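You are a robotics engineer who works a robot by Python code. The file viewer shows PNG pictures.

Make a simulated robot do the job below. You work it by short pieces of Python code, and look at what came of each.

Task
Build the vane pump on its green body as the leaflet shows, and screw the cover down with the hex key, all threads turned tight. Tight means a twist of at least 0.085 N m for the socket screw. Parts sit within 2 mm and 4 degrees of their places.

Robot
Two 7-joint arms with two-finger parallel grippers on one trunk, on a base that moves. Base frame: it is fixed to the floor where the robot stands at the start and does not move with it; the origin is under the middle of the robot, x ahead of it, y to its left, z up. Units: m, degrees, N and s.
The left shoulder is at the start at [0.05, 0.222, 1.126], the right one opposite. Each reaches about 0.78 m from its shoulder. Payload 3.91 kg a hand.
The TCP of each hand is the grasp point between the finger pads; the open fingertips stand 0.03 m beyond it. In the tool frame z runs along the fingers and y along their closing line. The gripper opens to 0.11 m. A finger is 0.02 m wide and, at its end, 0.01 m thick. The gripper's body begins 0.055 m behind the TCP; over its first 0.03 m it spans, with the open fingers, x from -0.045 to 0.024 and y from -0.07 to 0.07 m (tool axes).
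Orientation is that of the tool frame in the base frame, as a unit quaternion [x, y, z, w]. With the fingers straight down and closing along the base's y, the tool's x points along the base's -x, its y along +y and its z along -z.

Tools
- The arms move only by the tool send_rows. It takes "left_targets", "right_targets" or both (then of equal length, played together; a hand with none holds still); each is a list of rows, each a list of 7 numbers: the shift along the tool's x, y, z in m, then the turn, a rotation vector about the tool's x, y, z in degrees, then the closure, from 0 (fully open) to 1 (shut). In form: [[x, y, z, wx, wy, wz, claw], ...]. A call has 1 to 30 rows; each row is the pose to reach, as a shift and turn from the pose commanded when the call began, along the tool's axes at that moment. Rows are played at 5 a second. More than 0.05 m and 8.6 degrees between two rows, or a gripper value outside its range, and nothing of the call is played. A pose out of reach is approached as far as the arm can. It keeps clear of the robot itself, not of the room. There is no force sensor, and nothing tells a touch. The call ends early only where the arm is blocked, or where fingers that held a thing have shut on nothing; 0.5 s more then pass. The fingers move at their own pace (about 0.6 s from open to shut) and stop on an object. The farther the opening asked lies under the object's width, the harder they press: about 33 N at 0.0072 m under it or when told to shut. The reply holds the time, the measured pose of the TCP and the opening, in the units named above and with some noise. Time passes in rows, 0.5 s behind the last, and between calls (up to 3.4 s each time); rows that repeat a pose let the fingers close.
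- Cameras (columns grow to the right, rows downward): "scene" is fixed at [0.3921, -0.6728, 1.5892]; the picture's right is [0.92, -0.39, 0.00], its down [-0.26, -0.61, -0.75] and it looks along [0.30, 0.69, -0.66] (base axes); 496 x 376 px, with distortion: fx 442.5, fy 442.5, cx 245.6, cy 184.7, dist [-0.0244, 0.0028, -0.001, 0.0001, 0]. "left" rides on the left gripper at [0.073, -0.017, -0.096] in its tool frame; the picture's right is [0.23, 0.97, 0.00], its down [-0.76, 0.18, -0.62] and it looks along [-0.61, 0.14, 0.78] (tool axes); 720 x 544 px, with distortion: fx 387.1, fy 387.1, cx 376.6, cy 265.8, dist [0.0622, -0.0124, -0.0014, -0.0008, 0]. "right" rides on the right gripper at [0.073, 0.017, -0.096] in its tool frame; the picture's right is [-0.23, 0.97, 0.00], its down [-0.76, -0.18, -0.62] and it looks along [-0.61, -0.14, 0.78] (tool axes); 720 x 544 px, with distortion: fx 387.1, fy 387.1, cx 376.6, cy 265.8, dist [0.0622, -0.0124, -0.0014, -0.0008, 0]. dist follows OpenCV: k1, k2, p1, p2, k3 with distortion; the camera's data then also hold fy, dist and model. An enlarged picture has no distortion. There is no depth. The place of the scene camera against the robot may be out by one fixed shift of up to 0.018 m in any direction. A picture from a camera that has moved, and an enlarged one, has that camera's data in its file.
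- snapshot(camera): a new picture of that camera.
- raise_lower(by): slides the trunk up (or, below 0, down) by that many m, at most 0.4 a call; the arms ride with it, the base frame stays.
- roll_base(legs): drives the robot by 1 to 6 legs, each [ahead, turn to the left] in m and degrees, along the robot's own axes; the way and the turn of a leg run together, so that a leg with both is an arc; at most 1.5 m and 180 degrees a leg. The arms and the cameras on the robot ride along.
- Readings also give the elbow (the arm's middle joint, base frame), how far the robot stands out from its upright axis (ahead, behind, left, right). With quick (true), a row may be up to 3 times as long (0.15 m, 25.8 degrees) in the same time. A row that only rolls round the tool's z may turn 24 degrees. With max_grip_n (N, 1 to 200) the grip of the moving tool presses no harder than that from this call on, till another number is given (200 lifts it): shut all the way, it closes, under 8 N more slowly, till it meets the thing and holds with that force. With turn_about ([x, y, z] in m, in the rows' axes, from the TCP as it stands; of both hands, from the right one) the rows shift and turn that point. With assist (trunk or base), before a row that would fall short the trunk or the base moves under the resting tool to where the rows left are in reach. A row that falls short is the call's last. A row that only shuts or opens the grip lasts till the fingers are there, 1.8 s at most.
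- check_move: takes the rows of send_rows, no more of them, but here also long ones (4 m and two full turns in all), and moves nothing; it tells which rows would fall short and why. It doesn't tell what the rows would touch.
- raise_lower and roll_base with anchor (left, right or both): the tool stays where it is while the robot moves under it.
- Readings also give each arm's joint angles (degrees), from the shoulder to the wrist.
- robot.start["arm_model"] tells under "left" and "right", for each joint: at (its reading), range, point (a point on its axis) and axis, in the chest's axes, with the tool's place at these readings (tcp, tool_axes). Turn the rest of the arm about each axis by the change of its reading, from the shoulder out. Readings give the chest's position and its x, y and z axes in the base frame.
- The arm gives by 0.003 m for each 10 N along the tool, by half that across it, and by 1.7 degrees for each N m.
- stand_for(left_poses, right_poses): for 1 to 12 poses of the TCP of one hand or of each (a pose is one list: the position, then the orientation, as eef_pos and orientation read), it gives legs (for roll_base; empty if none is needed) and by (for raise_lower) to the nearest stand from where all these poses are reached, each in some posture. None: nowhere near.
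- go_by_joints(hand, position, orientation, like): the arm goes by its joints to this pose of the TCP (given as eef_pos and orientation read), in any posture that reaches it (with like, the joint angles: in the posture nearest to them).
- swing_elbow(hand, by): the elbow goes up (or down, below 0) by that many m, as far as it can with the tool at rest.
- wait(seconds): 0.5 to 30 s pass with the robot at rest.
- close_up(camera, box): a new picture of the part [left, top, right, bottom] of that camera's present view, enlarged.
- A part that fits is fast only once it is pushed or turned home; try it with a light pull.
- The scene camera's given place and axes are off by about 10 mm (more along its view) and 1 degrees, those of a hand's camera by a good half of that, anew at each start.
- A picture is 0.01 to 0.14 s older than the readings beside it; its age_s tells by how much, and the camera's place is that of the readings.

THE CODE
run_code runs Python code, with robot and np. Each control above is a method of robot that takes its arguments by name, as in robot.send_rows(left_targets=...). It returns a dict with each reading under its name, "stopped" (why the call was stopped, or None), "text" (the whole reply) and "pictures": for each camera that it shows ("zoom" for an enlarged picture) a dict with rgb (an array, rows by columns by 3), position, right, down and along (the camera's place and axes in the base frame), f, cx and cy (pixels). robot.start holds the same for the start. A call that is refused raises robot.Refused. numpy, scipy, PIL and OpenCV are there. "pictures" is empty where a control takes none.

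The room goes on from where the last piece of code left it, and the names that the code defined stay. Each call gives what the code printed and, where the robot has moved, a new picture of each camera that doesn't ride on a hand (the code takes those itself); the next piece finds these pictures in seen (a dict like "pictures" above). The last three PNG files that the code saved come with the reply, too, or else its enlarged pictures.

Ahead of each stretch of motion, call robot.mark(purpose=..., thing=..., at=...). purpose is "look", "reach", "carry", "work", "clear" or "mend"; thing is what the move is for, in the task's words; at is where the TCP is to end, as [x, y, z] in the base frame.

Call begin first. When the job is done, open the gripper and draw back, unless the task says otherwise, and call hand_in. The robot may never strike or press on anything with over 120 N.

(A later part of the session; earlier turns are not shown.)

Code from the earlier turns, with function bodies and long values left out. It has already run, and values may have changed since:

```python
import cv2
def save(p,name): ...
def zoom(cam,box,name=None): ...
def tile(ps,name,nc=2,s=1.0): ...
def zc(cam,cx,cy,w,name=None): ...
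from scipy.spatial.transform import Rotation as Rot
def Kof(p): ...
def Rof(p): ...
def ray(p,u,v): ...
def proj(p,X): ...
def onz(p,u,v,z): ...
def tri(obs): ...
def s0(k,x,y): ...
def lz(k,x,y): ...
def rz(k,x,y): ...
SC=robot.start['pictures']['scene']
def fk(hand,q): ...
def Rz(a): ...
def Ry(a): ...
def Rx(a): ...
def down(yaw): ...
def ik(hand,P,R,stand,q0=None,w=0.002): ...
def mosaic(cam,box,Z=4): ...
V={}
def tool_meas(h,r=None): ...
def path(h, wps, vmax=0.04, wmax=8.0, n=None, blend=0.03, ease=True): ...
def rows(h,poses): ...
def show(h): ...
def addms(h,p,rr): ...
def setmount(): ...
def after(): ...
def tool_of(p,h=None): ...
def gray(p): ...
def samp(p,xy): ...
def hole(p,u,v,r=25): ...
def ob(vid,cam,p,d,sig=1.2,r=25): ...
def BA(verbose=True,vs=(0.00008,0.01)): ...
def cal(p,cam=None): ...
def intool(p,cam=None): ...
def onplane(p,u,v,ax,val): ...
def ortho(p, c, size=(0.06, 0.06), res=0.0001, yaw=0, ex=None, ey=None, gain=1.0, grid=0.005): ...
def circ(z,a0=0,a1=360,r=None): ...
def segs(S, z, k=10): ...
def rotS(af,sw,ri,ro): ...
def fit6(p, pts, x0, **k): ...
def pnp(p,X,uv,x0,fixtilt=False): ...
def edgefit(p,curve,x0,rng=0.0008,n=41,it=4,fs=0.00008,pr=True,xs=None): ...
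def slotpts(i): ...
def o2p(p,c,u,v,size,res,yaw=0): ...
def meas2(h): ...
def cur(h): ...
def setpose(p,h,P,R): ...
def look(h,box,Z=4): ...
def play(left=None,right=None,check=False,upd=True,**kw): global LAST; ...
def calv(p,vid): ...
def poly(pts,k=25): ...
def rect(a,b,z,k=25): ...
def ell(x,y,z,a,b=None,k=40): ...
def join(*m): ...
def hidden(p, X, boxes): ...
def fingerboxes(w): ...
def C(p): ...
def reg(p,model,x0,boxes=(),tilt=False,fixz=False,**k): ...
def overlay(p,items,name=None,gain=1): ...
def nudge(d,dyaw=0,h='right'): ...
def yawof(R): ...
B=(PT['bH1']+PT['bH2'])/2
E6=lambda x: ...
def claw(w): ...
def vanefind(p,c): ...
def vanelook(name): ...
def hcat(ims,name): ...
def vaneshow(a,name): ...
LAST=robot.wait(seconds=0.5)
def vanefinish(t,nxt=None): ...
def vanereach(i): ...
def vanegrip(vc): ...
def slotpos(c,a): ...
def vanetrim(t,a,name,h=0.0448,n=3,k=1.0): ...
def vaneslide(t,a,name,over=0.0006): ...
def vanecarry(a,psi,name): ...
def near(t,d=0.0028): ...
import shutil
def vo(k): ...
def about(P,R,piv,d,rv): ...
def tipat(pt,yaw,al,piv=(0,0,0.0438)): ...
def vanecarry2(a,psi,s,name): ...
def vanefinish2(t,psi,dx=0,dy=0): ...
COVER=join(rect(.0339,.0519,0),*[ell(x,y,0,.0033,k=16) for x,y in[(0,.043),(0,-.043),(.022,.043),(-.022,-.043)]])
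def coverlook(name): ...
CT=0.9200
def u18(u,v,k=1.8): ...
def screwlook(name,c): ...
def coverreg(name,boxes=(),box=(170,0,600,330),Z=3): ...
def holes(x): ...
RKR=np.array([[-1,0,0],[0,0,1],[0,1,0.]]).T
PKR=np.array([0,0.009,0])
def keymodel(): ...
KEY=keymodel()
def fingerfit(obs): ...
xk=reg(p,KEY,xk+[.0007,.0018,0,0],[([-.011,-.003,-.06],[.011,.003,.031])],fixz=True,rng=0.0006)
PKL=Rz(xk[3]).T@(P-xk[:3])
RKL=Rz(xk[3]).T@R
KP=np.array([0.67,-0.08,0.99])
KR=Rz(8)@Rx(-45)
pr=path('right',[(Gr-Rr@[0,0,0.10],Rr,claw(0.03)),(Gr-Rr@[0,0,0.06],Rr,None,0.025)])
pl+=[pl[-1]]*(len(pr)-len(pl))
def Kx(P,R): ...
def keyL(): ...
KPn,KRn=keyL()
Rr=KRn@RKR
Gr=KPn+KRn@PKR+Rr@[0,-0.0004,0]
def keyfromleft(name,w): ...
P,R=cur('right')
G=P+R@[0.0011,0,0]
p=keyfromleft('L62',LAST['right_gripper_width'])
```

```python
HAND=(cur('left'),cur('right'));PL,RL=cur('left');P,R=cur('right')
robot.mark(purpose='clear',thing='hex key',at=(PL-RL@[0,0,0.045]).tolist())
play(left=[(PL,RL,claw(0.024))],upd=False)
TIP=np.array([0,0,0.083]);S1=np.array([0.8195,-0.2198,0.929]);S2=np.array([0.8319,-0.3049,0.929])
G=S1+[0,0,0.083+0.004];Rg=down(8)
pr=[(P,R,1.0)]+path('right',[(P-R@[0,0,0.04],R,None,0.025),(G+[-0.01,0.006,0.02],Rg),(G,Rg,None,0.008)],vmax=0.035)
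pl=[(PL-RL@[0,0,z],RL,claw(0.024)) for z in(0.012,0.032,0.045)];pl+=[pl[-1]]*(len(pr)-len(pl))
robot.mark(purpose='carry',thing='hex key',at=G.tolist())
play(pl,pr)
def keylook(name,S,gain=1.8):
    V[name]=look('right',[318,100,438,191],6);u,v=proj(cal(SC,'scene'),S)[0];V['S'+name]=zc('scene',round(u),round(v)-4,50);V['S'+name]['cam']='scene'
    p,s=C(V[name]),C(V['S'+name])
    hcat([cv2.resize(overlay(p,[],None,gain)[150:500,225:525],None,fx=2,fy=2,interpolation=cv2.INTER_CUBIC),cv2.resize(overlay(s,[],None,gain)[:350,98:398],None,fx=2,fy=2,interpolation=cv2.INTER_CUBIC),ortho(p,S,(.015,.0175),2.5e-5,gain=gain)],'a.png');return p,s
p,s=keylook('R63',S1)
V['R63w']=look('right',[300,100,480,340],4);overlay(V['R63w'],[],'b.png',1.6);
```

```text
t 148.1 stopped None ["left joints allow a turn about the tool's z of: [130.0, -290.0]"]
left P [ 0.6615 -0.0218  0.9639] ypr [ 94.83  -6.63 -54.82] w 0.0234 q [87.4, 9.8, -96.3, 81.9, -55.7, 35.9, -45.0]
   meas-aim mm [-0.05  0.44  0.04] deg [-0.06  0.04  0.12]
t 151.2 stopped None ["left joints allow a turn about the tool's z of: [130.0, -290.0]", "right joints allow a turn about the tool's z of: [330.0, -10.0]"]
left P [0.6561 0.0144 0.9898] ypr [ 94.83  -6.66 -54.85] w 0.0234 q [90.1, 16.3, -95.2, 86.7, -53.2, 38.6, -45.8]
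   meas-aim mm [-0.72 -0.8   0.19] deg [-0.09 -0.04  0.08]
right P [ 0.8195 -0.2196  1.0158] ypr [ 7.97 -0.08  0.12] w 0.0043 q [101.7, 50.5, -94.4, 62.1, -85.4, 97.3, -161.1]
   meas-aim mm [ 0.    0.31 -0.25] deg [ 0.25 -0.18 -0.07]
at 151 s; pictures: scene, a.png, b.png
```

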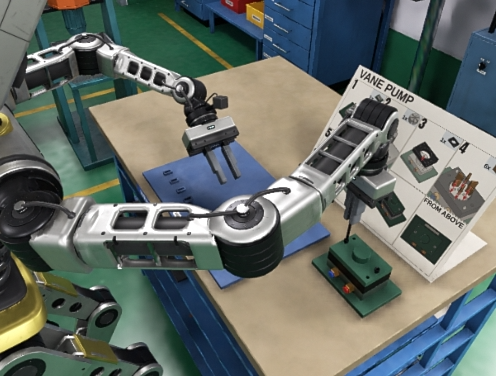

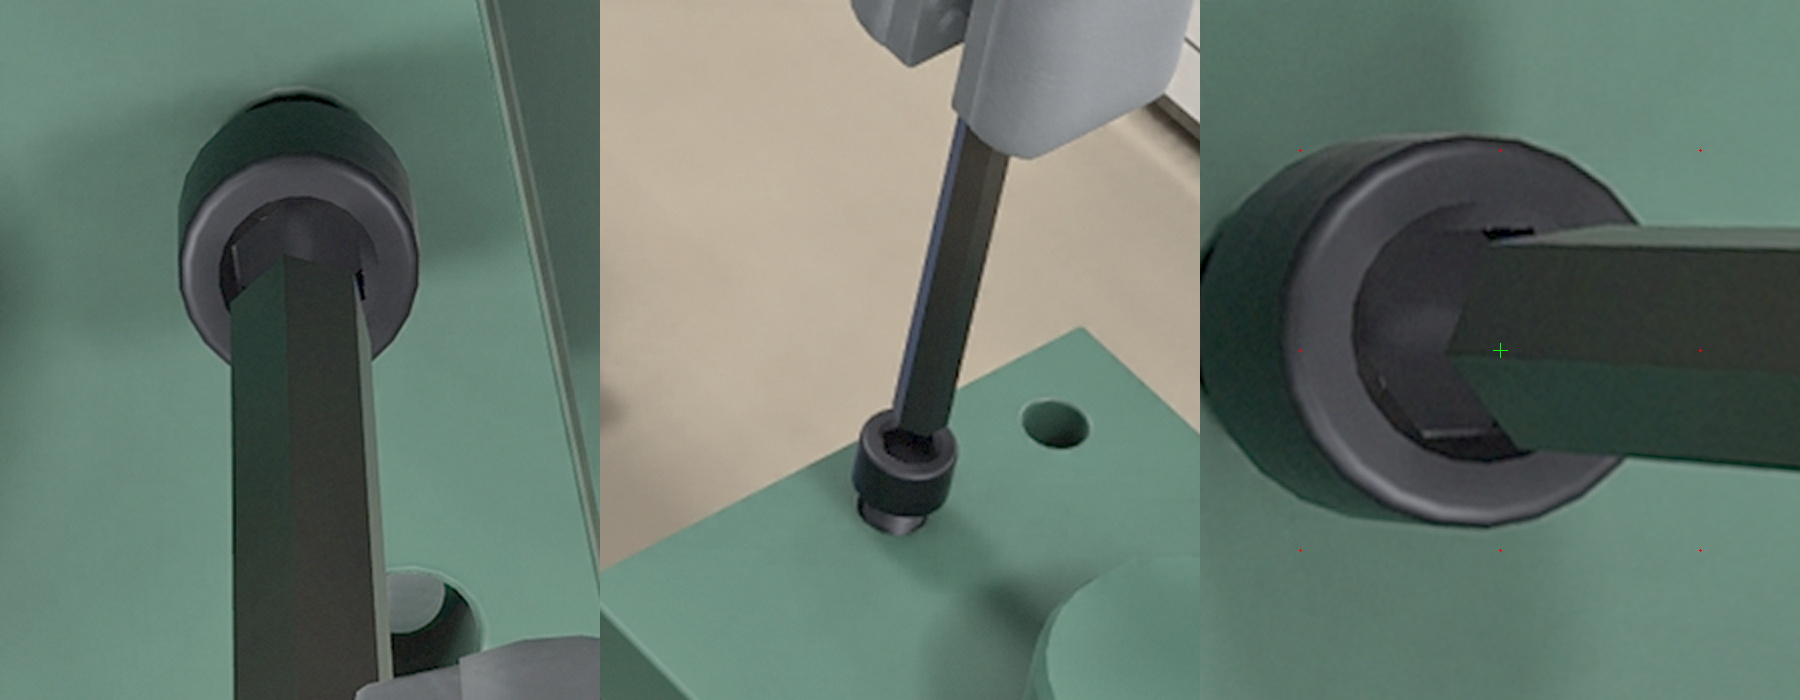

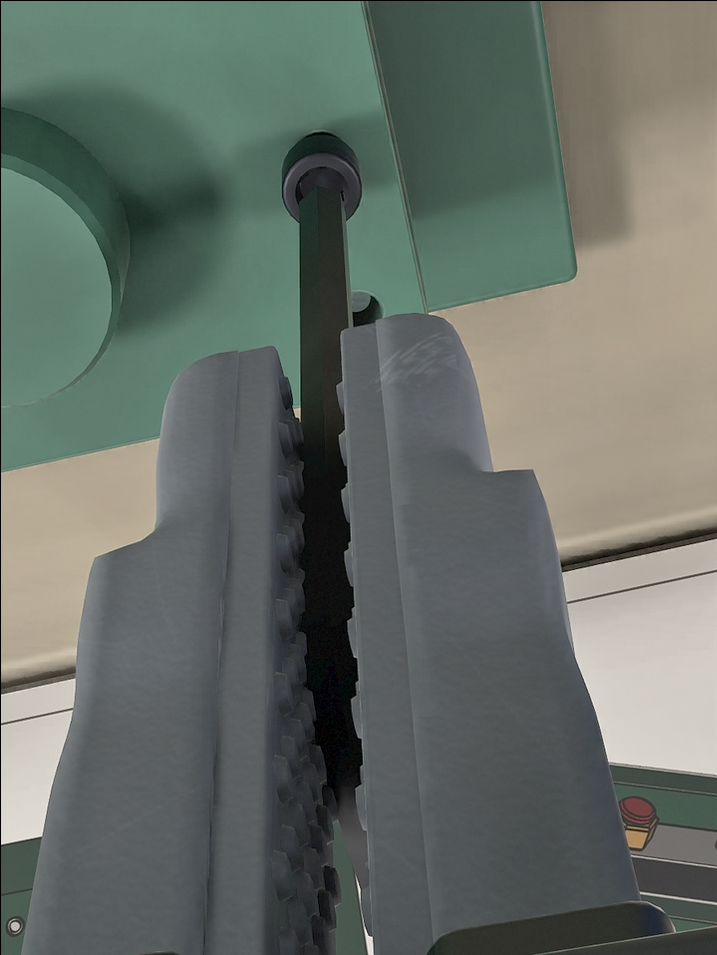

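```python
cr=lambda u,v:((u+.5)/2-.5+225,(v+.5)/2-.5+150);cs2_=lambda u,v:((u-600+.5)/2-.5+98,(v+.5)/2-.5)
pt=intool(V['R63']);print([onplane(pt,*cr(*uv),2,0.083)*1000 for uv in[(284,255),(231,306),(356,274)]])
hh,e1=tri([(p,*cr(298,270)),(s,*cs2_(908,443))]);tt,e2=tri([(p,*cr(297.5,324)),(s,*cs2_(922,423))]);P,R=cur('right');print(hh,e1,e2,R.T@(hh-tt)*1000,R.T@(tt-P)*1000)
def headsil(q,c,hide=32):
    v=np.array(q['position'])-c;a0=np.arctan2(v[1],v[0]);X=[];N=[]
    for a in np.r_[np.linspace(-85,-22,14),np.linspace(22,85,14),np.linspace(95,180-hide,14),np.linspace(-180+hide,-95,14)]:
        n=np.array([np.cos(a0+np.radians(a)),np.sin(a0+np.radians(a)),0]);X.append(n*.00485+[0,0,-.0058 if abs(a)<90 else -.0004]);N.append(n)
    return np.array(X),np.array(N)
def headhand(p,S):
    X,N=headsil(p,S,50);x=edgefit(p,lambda x:(X+[x[0],x[1],S[2]],N),S[:2],rng=0.0018,it=7,pr=False);return np.r_[x,S[2]]
def headscene(s,S):
    X,N=headsil(s,S,50);r_=np.array(s['right']);v=S-s['position'];r_=np.cross(v,[0,0,1]);r_/=np.linalg.norm(r_)
    x=edgefit(s,lambda x:(X+S+r_*x[0]+[0,0,x[1]],N),[0,0],rng=0.0015,it=4,pr=False);return x
h=headhand(p,S1);print(R.T@(h-P)*1000,R.T@(onz(p,*cr(298,270),S1[2])-P)*1000,headscene(s,S1)*1000)
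s2=C(dict(zc('scene',379,268,50),cam='scene'));print(headscene(s2,S2)*1000)
s3=C(look('scene',[318,225,403,300],6));xs3=reg(s3,COVER,[*B[:2],CT,8.3],fixz=True);print(holes(xs3))
hcat([ortho(C(V['R58']),headhand(C(V['R58']),S_),(.014,.014),2.5e-5,yaw=8,gain=2.2) for S_ in(S1,S2)],'a.png')
```

```text
[array([ 2.9712,  0.0411, 83.    ]), array([ 1.4134, -2.4988, 83.    ]), array([ 1.5489,  2.6672, 83.    ])]
[ 0.8193 -0.2196  0.9298] [np.float64(0.0007423120968236848), np.float64(0.000742312096823951)] [np.float64(0.0006968029215412577), np.float64(0.0006968029215411125)] [1.124  0.296  2.6365] [-0.7916 -0.4069 83.4439]
[ 0.6986  0.0897 86.8404] [ 0.7597  0.1662 86.8404] [0.4162 1.618 ]
[0.354  1.3439]
fit [ 0.82592 -0.26211  8.27706] med res mm 0.069
(array([ 0.8197, -0.2196,  0.92  ]), array([ 0.8321, -0.3047,  0.92  ]))
at 151 s; pictures: a.png
```

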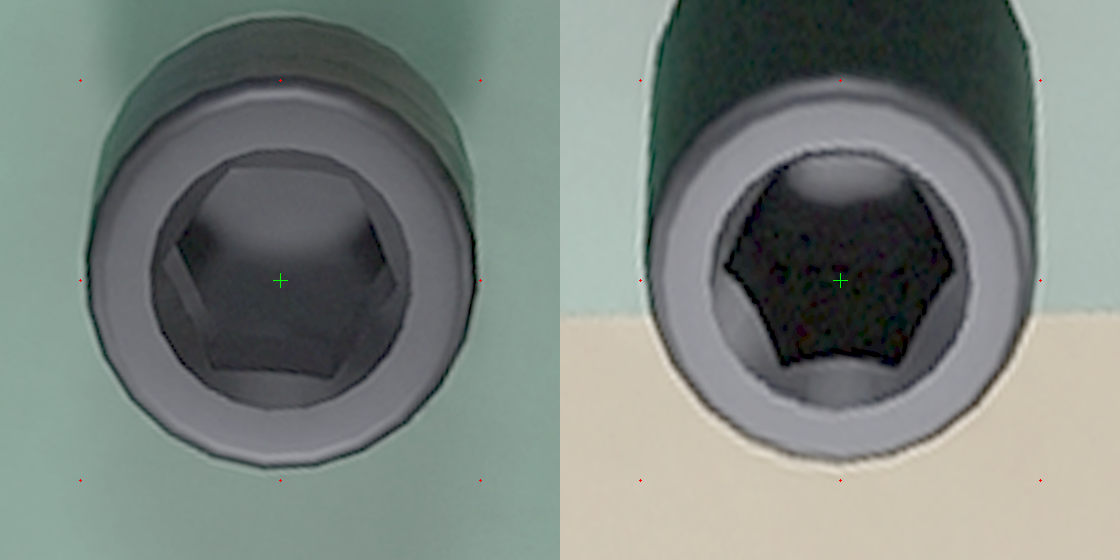

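```python
HS=[onz(C(V['SR54']),*u18(421,422),CT),onz(C(V['SR49']),*u18(431,413),CT)];print(HS)
def headz(s,i,z0):
    x=headscene(s,np.r_[HS[i][:2],z0]);return z0+x[1],x[0]
print(headz(s,0,0.930),headz(s2,1,0.930))
o,d=ray(s,*cs2_(908,443));k=((HS[0]-o)[:2]@d[:2])/(d[:2]@d[:2]);print(o+k*d)
S1[2]=0.9299;S2[2]=0.9297
P,R=cur('right');Rn=down(3.5);G=P+R@[0.0009,0.00015,0.0018]
play(right=[(G+[0,0,0.001],Rn,1),(G,Rn,1)],upd=False)
def keycheck(name,i):
    S=(S1,S2)[i];p,s=keylook(name,S);P,R=cur('right');h=headhand(p,S);z=headz(s,i,S[2]);print('head in tool',(R.T@(h-P)*1000).round(2),'scene head z',round(z[0],5),round(z[1]*1000,2));return p,s,h
p,s,h=keycheck('R64',0)
```

```text
[array([ 0.8199, -0.2196,  0.92  ]), array([ 0.8321, -0.3051,  0.92  ])]
(np.float64(0.9302154414534677), np.float64(0.00023522010750851033)) (np.float64(0.9303024541202058), np.float64(0.00010786470681911808))
[ 0.82   -0.2197  0.9299]
t 151.8 stopped None ["right joints allow a turn about the tool's z of: [330.0, -10.0]"]
right P [ 0.8186 -0.2196  1.014 ] ypr [ 3.5  0.  -0. ] w 0.0043 q [101.6, 50.6, -94.5, 62.6, -85.6, 97.4, -156.6]
   meas-aim mm [ 0.43 -0.02  0.05] deg [-0.05 -0.08  0.15]
head in tool [-0.27  0.9  84.14] scene head z 0.93015 0.21
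at 152 s; pictures: scene, a.png
```

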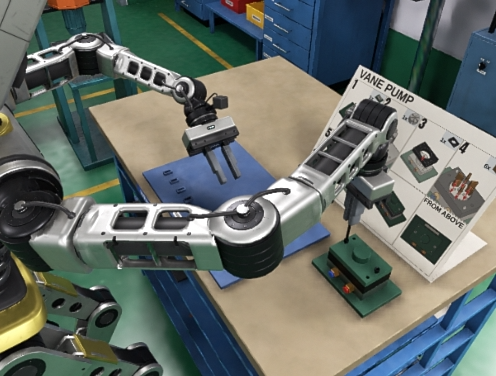

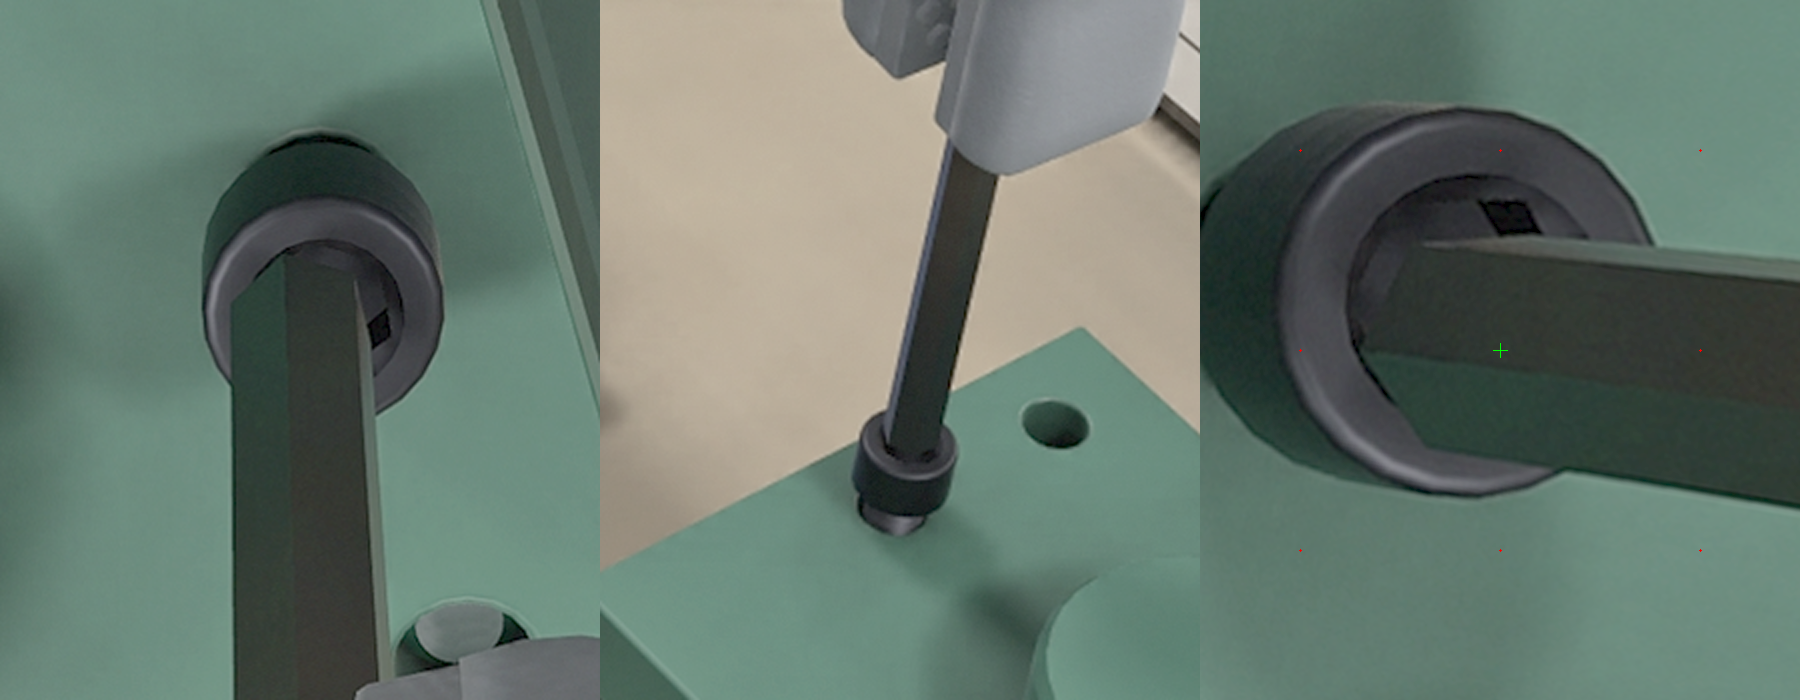

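```python
P,R=cur('right');d=R@[-0.0002,0.00075,0]
play(right=[(P+d*0.7,R,1),(P+d-[0,0,0.0003],R,1),(P+d-[0,0,0.001],R,1)],upd=False)
p,s,h=keycheck('R65',0)
```

```text
t 152.5 stopped None ["right joints allow a turn about the tool's z of: [330.0, -10.0]"]
right P [ 0.8187 -0.2188  1.013 ] ypr [ 3.5  0.  -0. ] w 0.0043 q [101.5, 50.5, -94.5, 62.5, -85.6, 97.2, -156.6]
   meas-aim mm [ 1.2  -0.25  0.1 ] deg [ 0.04 -0.12  0.18]
head in tool [ 0.28 -0.27 83.14] scene head z 0.93017 0.23
at 153 s; pictures: scene, a.png
```

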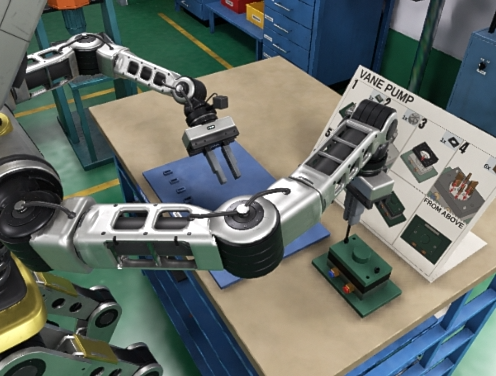

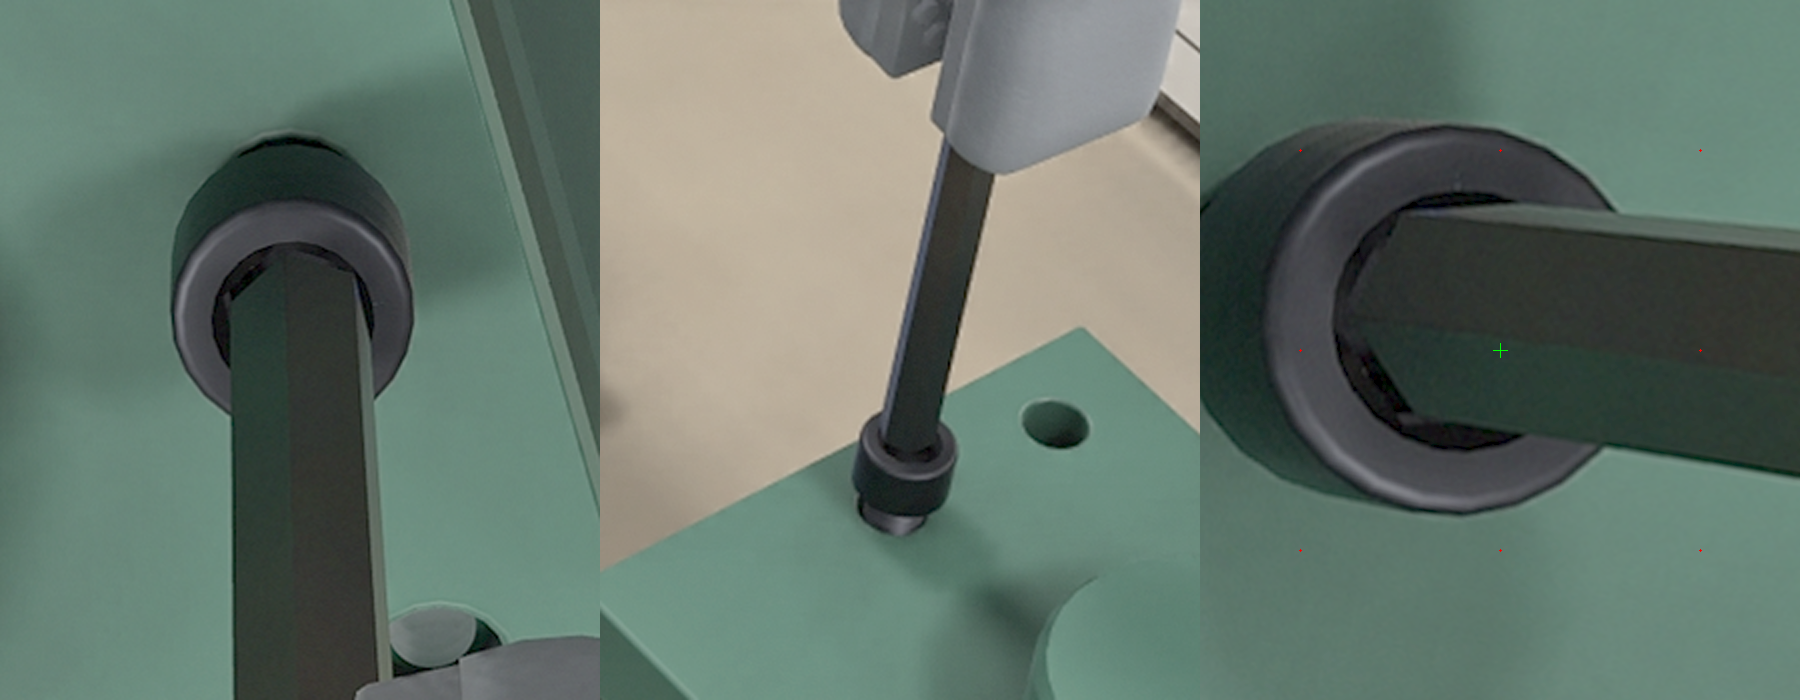

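```python
P,R=cur('right');d=R@[0.0001,-0.0002,0];G=P+d-[0,0,0.0032]
robot.mark(purpose='work',thing='socket screw',at=G.tolist())
play(right=[(P+d-[0,0,0.0008],R,1),(P+d-[0,0,0.002],R,1),(G,R,1)],upd=False)
p,s,h=keycheck('R66',0)
pc,x=coverreg('R66c',[([-.004,-.004,0],[.004,.004,.085])]);P,R=cur('right');print('hole in tool',R.T@(holes(x)[0]-P))
```

```text
t 153.4 stopped None ["right joints allow a turn about the tool's z of: [330.0, -10.0]"]
right P [ 0.8187 -0.219   1.0098] ypr [ 3.5  0.  -0. ] w 0.0043 q [101.2, 50.8, -94.5, 62.8, -85.7, 96.8, -156.5]
   meas-aim mm [ 0.83 -0.69  1.61] deg [ 0.05 -0.27  0.17]
head in tool [ 0.8   0.21 79.94] scene head z 0.9302 0.23
fit [ 0.82342 -0.26071  0.92069  8.05102] med res mm 0.037
hole in tool [0.0012 0.001  0.0891]
at 153 s; pictures: scene, a.png
```

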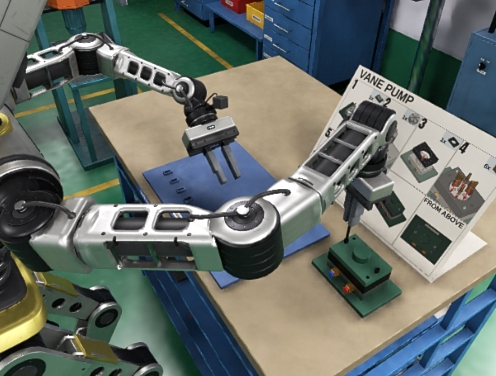

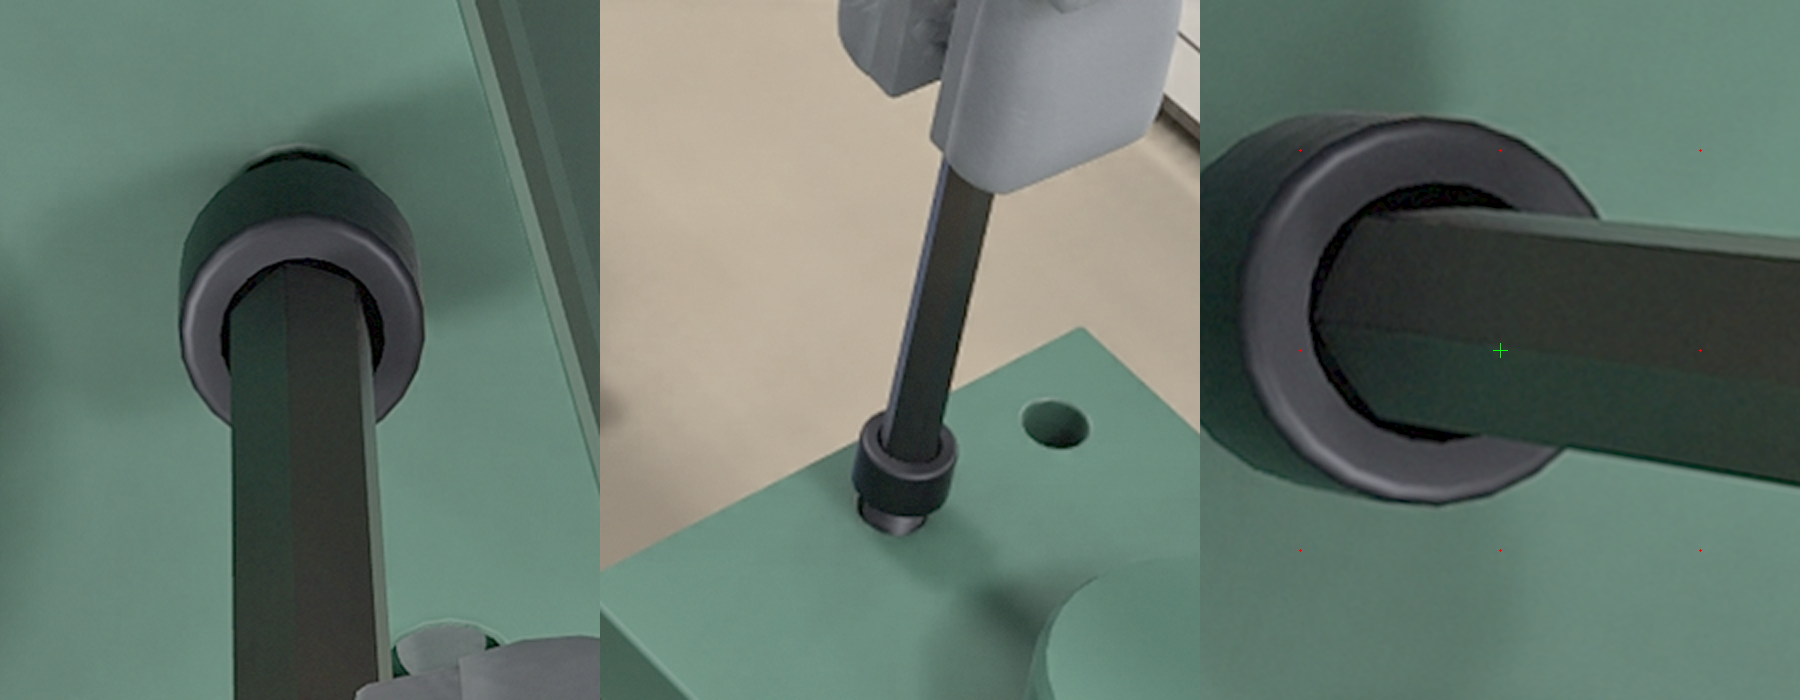

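```python
def depth(h):
    P,R=cur('right');e=R.T@(h-P);return 0.083-((e[2]+0.0974)*(0.0722-0.00005)/(0.0722-e[0])-0.0974)
print(depth(h));P,R=cur('right')
play(right=[(P-[0,0,0.0012],R,1),(P-[0,0,0.0024],R,1)],upd=False)
p,s,h=keycheck('R67',0);print(depth(h))
```

```text
0.0011948907759133376
t 153.9 stopped None ["right joints allow a turn about the tool's z of: [330.0, -10.0]"]
right P [ 0.8187 -0.219   1.0074] ypr [ 3.5  0.  -0. ] w 0.0043 q [100.9, 50.7, -94.5, 62.7, -85.7, 96.6, -156.6]
   meas-aim mm [ 0.46 -0.41 -0.05] deg [ 0.04 -0.16  0.21]
head in tool [ 0.79  0.25 77.54] scene head z 0.9302 0.23
0.0036382828430830128
at 154 s; pictures: scene, a.png
```

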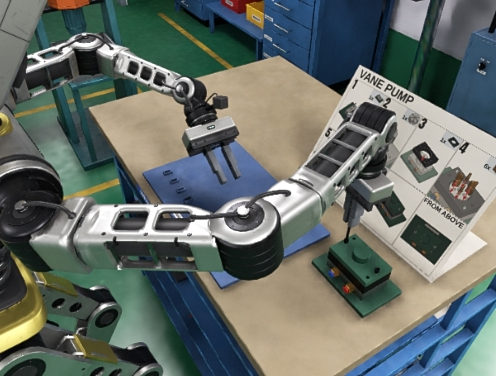

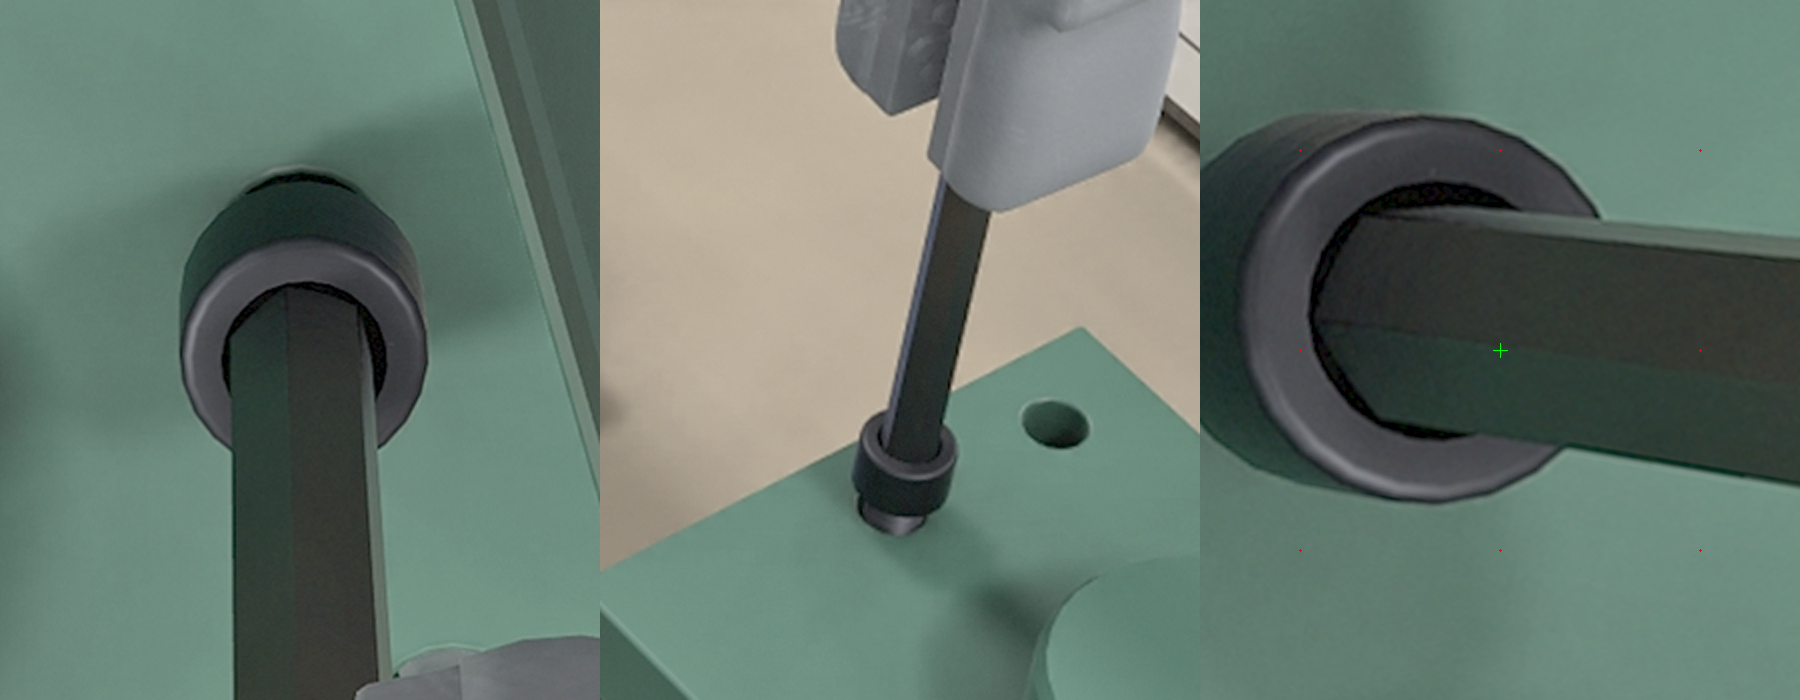

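```python
PSI=3.5
def turn(deg,dz,step=23.5,tail=()):
    global PSI
    P,R=cur('right');n=int(np.ceil(abs(deg)/step))
    ps=[(P+[0,0,dz*(i+1)/n],down(PSI-deg*(i+1)/n),1) for i in range(n)]
    r=play(right=ps,upd=False)
    PSI=PSI-deg if not r['stopped'] else PSI-((PSI-yawof(cur('right')[1]))%360)
robot.mark(purpose='work',thing='socket screw',at=(cur('right')[0]-[0,0,0.001]).tolist())
turn(300,-0.001)
p,s,h=keycheck('R68',0);print(depth(h))
```

```text
t 157.1 stopped None ["right joints allow a turn about the tool's z of: [30.0, -310.0]"]
right P [ 0.8187 -0.219   1.0064] ypr [63.5  0.  -0. ] w 0.0043 q [104.0, 50.5, -100.4, 63.0, -82.4, 94.3, 143.7]
   meas-aim mm [-0.82  0.18  1.53] deg [ 0.01 -0.25 -0.17]
head in tool [ 1.31  0.15 76.54] scene head z 0.92942 0.23
0.0033617222899634536
at 157 s; pictures: scene, a.png
```

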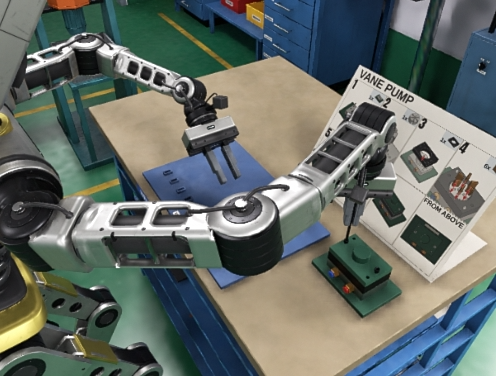

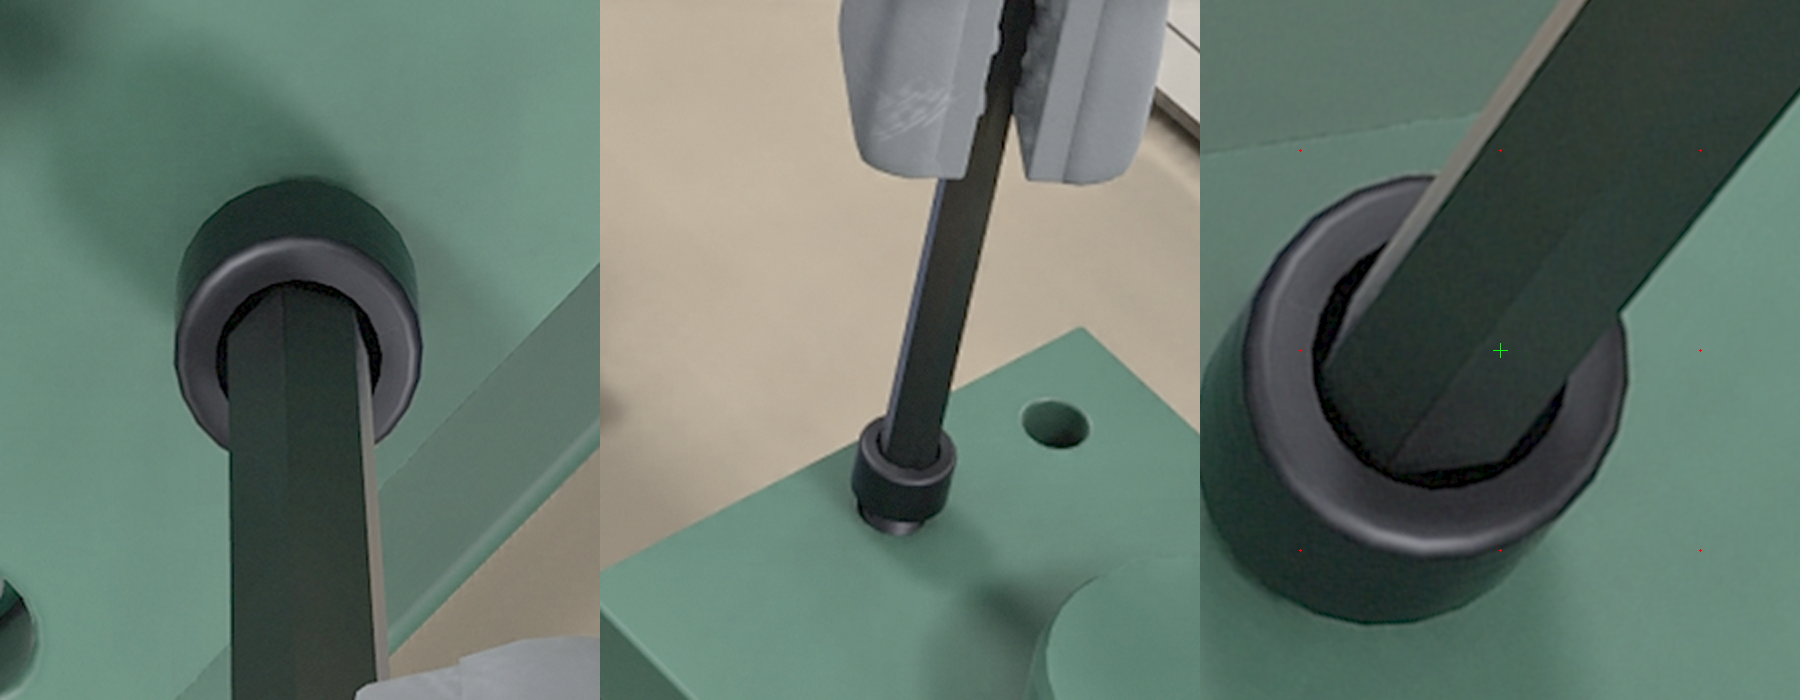

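```python
ZH=[0.92942,0.9303];ZOFF=0.0021
def keycheck(name,i):
    S=np.r_[(S1,S2)[i][:2],ZH[i]];P,R=cur('right');p,s=keylook(name,S);z=headz(s,i,ZH[i]);ZH[i]=z[0]
    h=headhand(p,np.r_[P[:2],ZH[i]-ZOFF]);print('head in tool',(R.T@(h-P)*1000).round(2),'scene head z',round(z[0],5),round(z[1]*1000,2),'depth if in',round(depth(h)*1000,2));return p,s,h
def rewind(i,deg):
    global PSI
    P,R=cur('right');G=np.r_[P[:2],ZH[i]-ZOFF+0.083+0.0022];n=int(np.ceil(abs(deg)/23.5))
    ps=[(G-[0,0,0.001],R,1),(G,R,1)]+[(G-[0,0,0.001*(k==n-1)],down(PSI+deg*(k+1)/n),1) for k in range(n)]
    ps[-1]=(G,ps[-1][1],1);ps.append((G-[0,0,0.0014],ps[-1][1],1))
    r=play(right=ps,upd=False);assert not r['stopped'];PSI+=deg
robot.mark(purpose='work',thing='socket screw',at=cur('right')[0].tolist())
rewind(0,301.5)
p,s,h=keycheck('R69',0)
```

```text
t 160.6 stopped None ["right joints allow a turn about the tool's z of: [330.0, -10.0]"]
right P [ 0.8187 -0.219   1.0111] ypr [ 5.  0. -0.] w 0.0043 q [101.9, 50.7, -95.5, 62.7, -84.9, 96.6, -157.7]
   meas-aim mm [-0.43 -0.77 -0.28] deg [ 0.07 -0.03 -0.23]
head in tool [-1.01  0.28 83.81] scene head z 0.92941 0.23 depth if in 1.82
at 161 s; pictures: scene, a.png
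```

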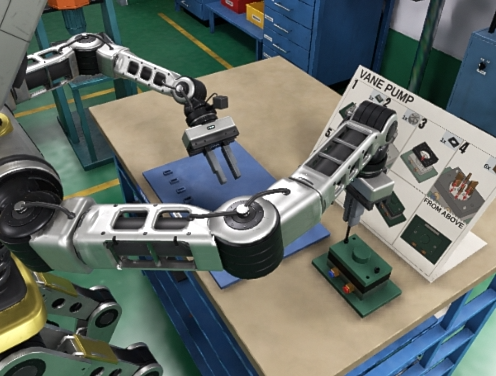

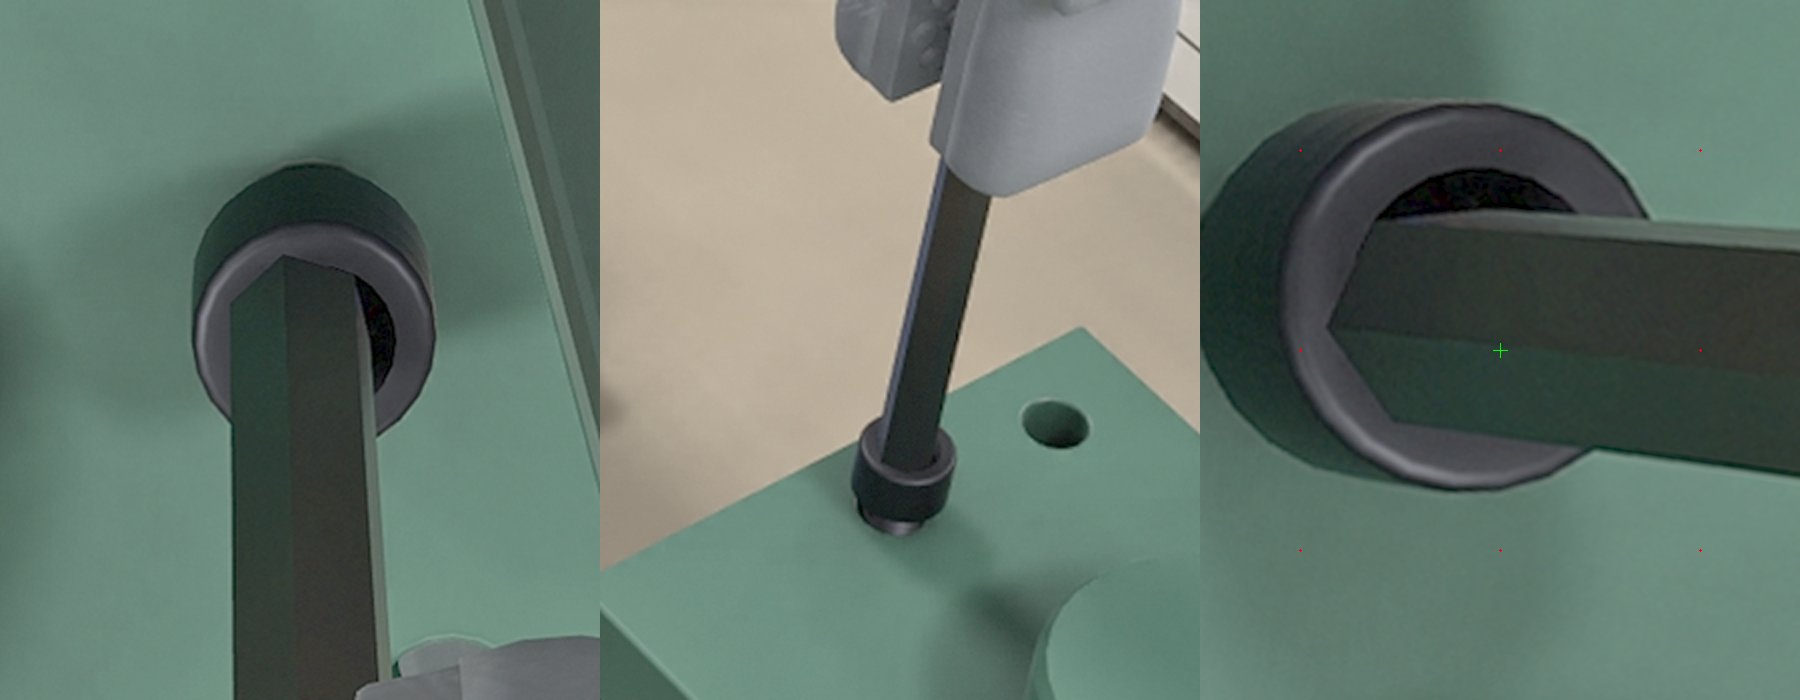

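```python
P,R=cur('right');d=R@[-0.0006,0.0002,0]
play(right=[(P+d*0.7+[0,0,0.0003],R,1),(P+d,R,1),(P+d-[0,0,0.001],R,1),(P+d-[0,0,0.0025],R,1)],upd=False)
p,s,h=keycheck('R70',0)
```

```text
t 161.9 stopped None ["right joints allow a turn about the tool's z of: [330.0, -10.0]"]
right P [ 0.8192 -0.2188  1.0086] ypr [ 5.  0. -0.] w 0.0043 q [101.6, 50.6, -95.6, 62.7, -85.1, 96.3, -158.0]
   meas-aim mm [ 0.21  0.6  -0.24] deg [-0.02 -0.12  0.12]
head in tool [-0.25 -0.25 81.3 ] scene head z 0.92942 0.23 depth if in 2.44
at 162 s; pictures: scene, a.png
```

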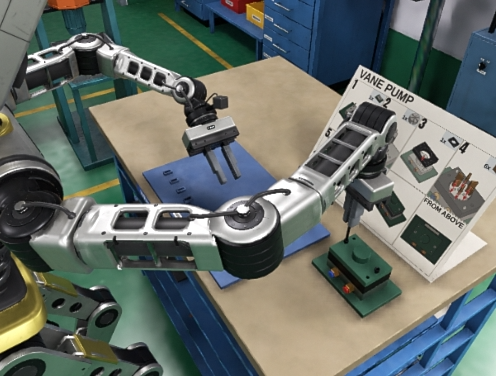

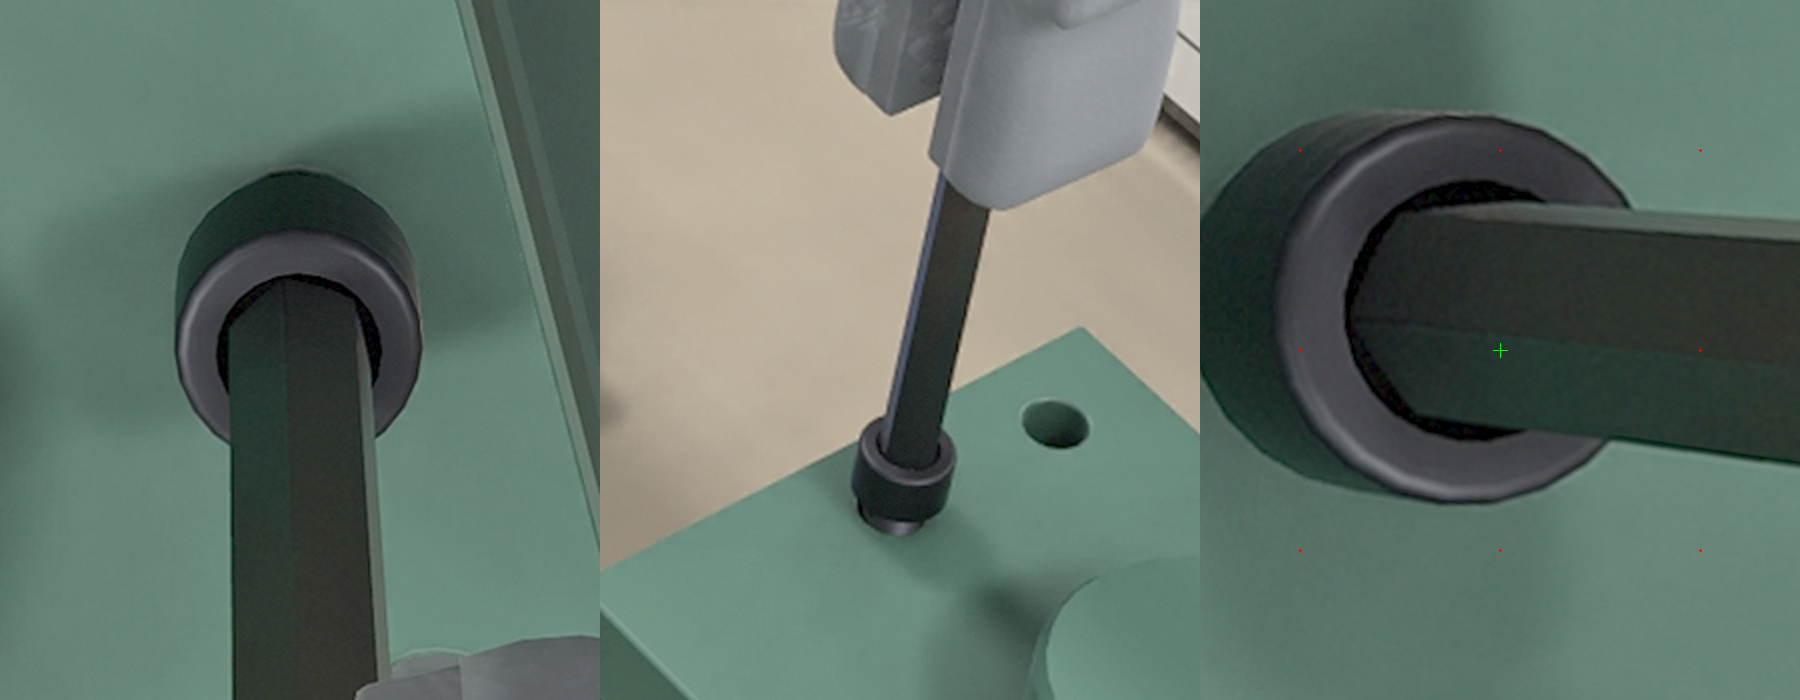

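```python
ZOFF=0.0016
def turn(deg,dz0=0,step=23.5):
    global PSI
    P,R=cur('right');n=int(np.ceil(abs(deg)/step))
    ps=[(P+[0,0,dz0*min(1,(i+1)/min(2,n))-0.001*deg/360*(i+1)/n],down(PSI-deg*(i+1)/n),1) for i in range(n)]
    robot.mark(purpose='work',thing='socket screw',at=ps[-1][0].tolist())
    r=play(right=ps,upd=False)
    PSI=PSI-deg if not r['stopped'] else PSI-((PSI-yawof(cur('right')[1]))%360)
def rewind(i,deg):
    global PSI
    P,R=cur('right');G=np.r_[P[:2],ZH[i]-ZOFF+0.083+0.0026];n=int(np.ceil(abs(deg)/23.5))
    ps=[(G-[0,0,0.001],R,1),(G,R,1)]+[(G-[0,0,0.0012*max(0,k-n+5)/4],down(PSI+deg*(k+1)/n),1) for k in range(n)]
    robot.mark(purpose='work',thing='socket screw',at=ps[-1][0].tolist())
    r=play(right=ps,upd=False);assert not r['stopped'];PSI+=deg
def insert(h,k=0.75,dep=0.0026):
    P,R=cur('right');e=R.T@(h-P)-[0.00005,0.00005,0.083];d=R@(e*[k,k,0]);z=max(e[2],0)
    play(right=[(P+d*0.8-[0,0,z*0.3],R,1),(P+d-[0,0,z*0.8],R,1),(P+d-[0,0,z+0.001],R,1),(P+d-[0,0,z+dep],R,1)],upd=False)
turn(301,-0.0012);p,s,h=keycheck('R71',0)
rewind(0,301.5);p,s,h=keycheck('R72',0);shutil.copy('a.png','b.png')
if near(h,0.0012): insert(h);p,s,h=keycheck('R73',0)
```

```text
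t 165.0 stopped None ["right joints allow a turn about the tool's z of: [30.0, -310.0]"]
right P [ 0.8192 -0.2188  1.0066] ypr [64.  0. -0.] w 0.0043 q [105.0, 50.1, -102.2, 62.5, -81.3, 94.0, 142.6]
   meas-aim mm [-1.02 -0.39  0.11] deg [-0.07  0.06  0.32]
head in tool [ 0.15  0.1  79.67] scene head z 0.92852 0.22 depth if in 3.08
t 168.5 stopped None ["right joints allow a turn about the tool's z of: [330.0, -10.0]"]
right P [ 0.8192 -0.2188  1.0113] ypr [ 5.5  0.  -0. ] w 0.0043 q [101.1, 50.4, -94.1, 62.5, -86.0, 97.2, -158.2]
   meas-aim mm [ 0.3  -0.05  0.21] deg [-0.14 -0.15 -0.05]
head in tool [ 0.45 -0.01 84.39] scene head z 0.92853 0.21 depth if in -2.42
t 169.5 stopped None ["right joints allow a turn about the tool's z of: [330.0, -10.0]"]
right P [ 0.8189 -0.2188  1.0073] ypr [ 5.5  0.  -0. ] w 0.0043 q [100.7, 50.6, -94.1, 62.7, -86.0, 96.7, -158.0]
   meas-aim mm [ 0.75 -0.49  0.54] deg [-0.06 -0.05 -0.28]
head in tool [ 0.29  0.06 80.41] scene head z 0.92852 0.21 depth if in 2.0
at 169 s; pictures: scene, b.png, a.png
```

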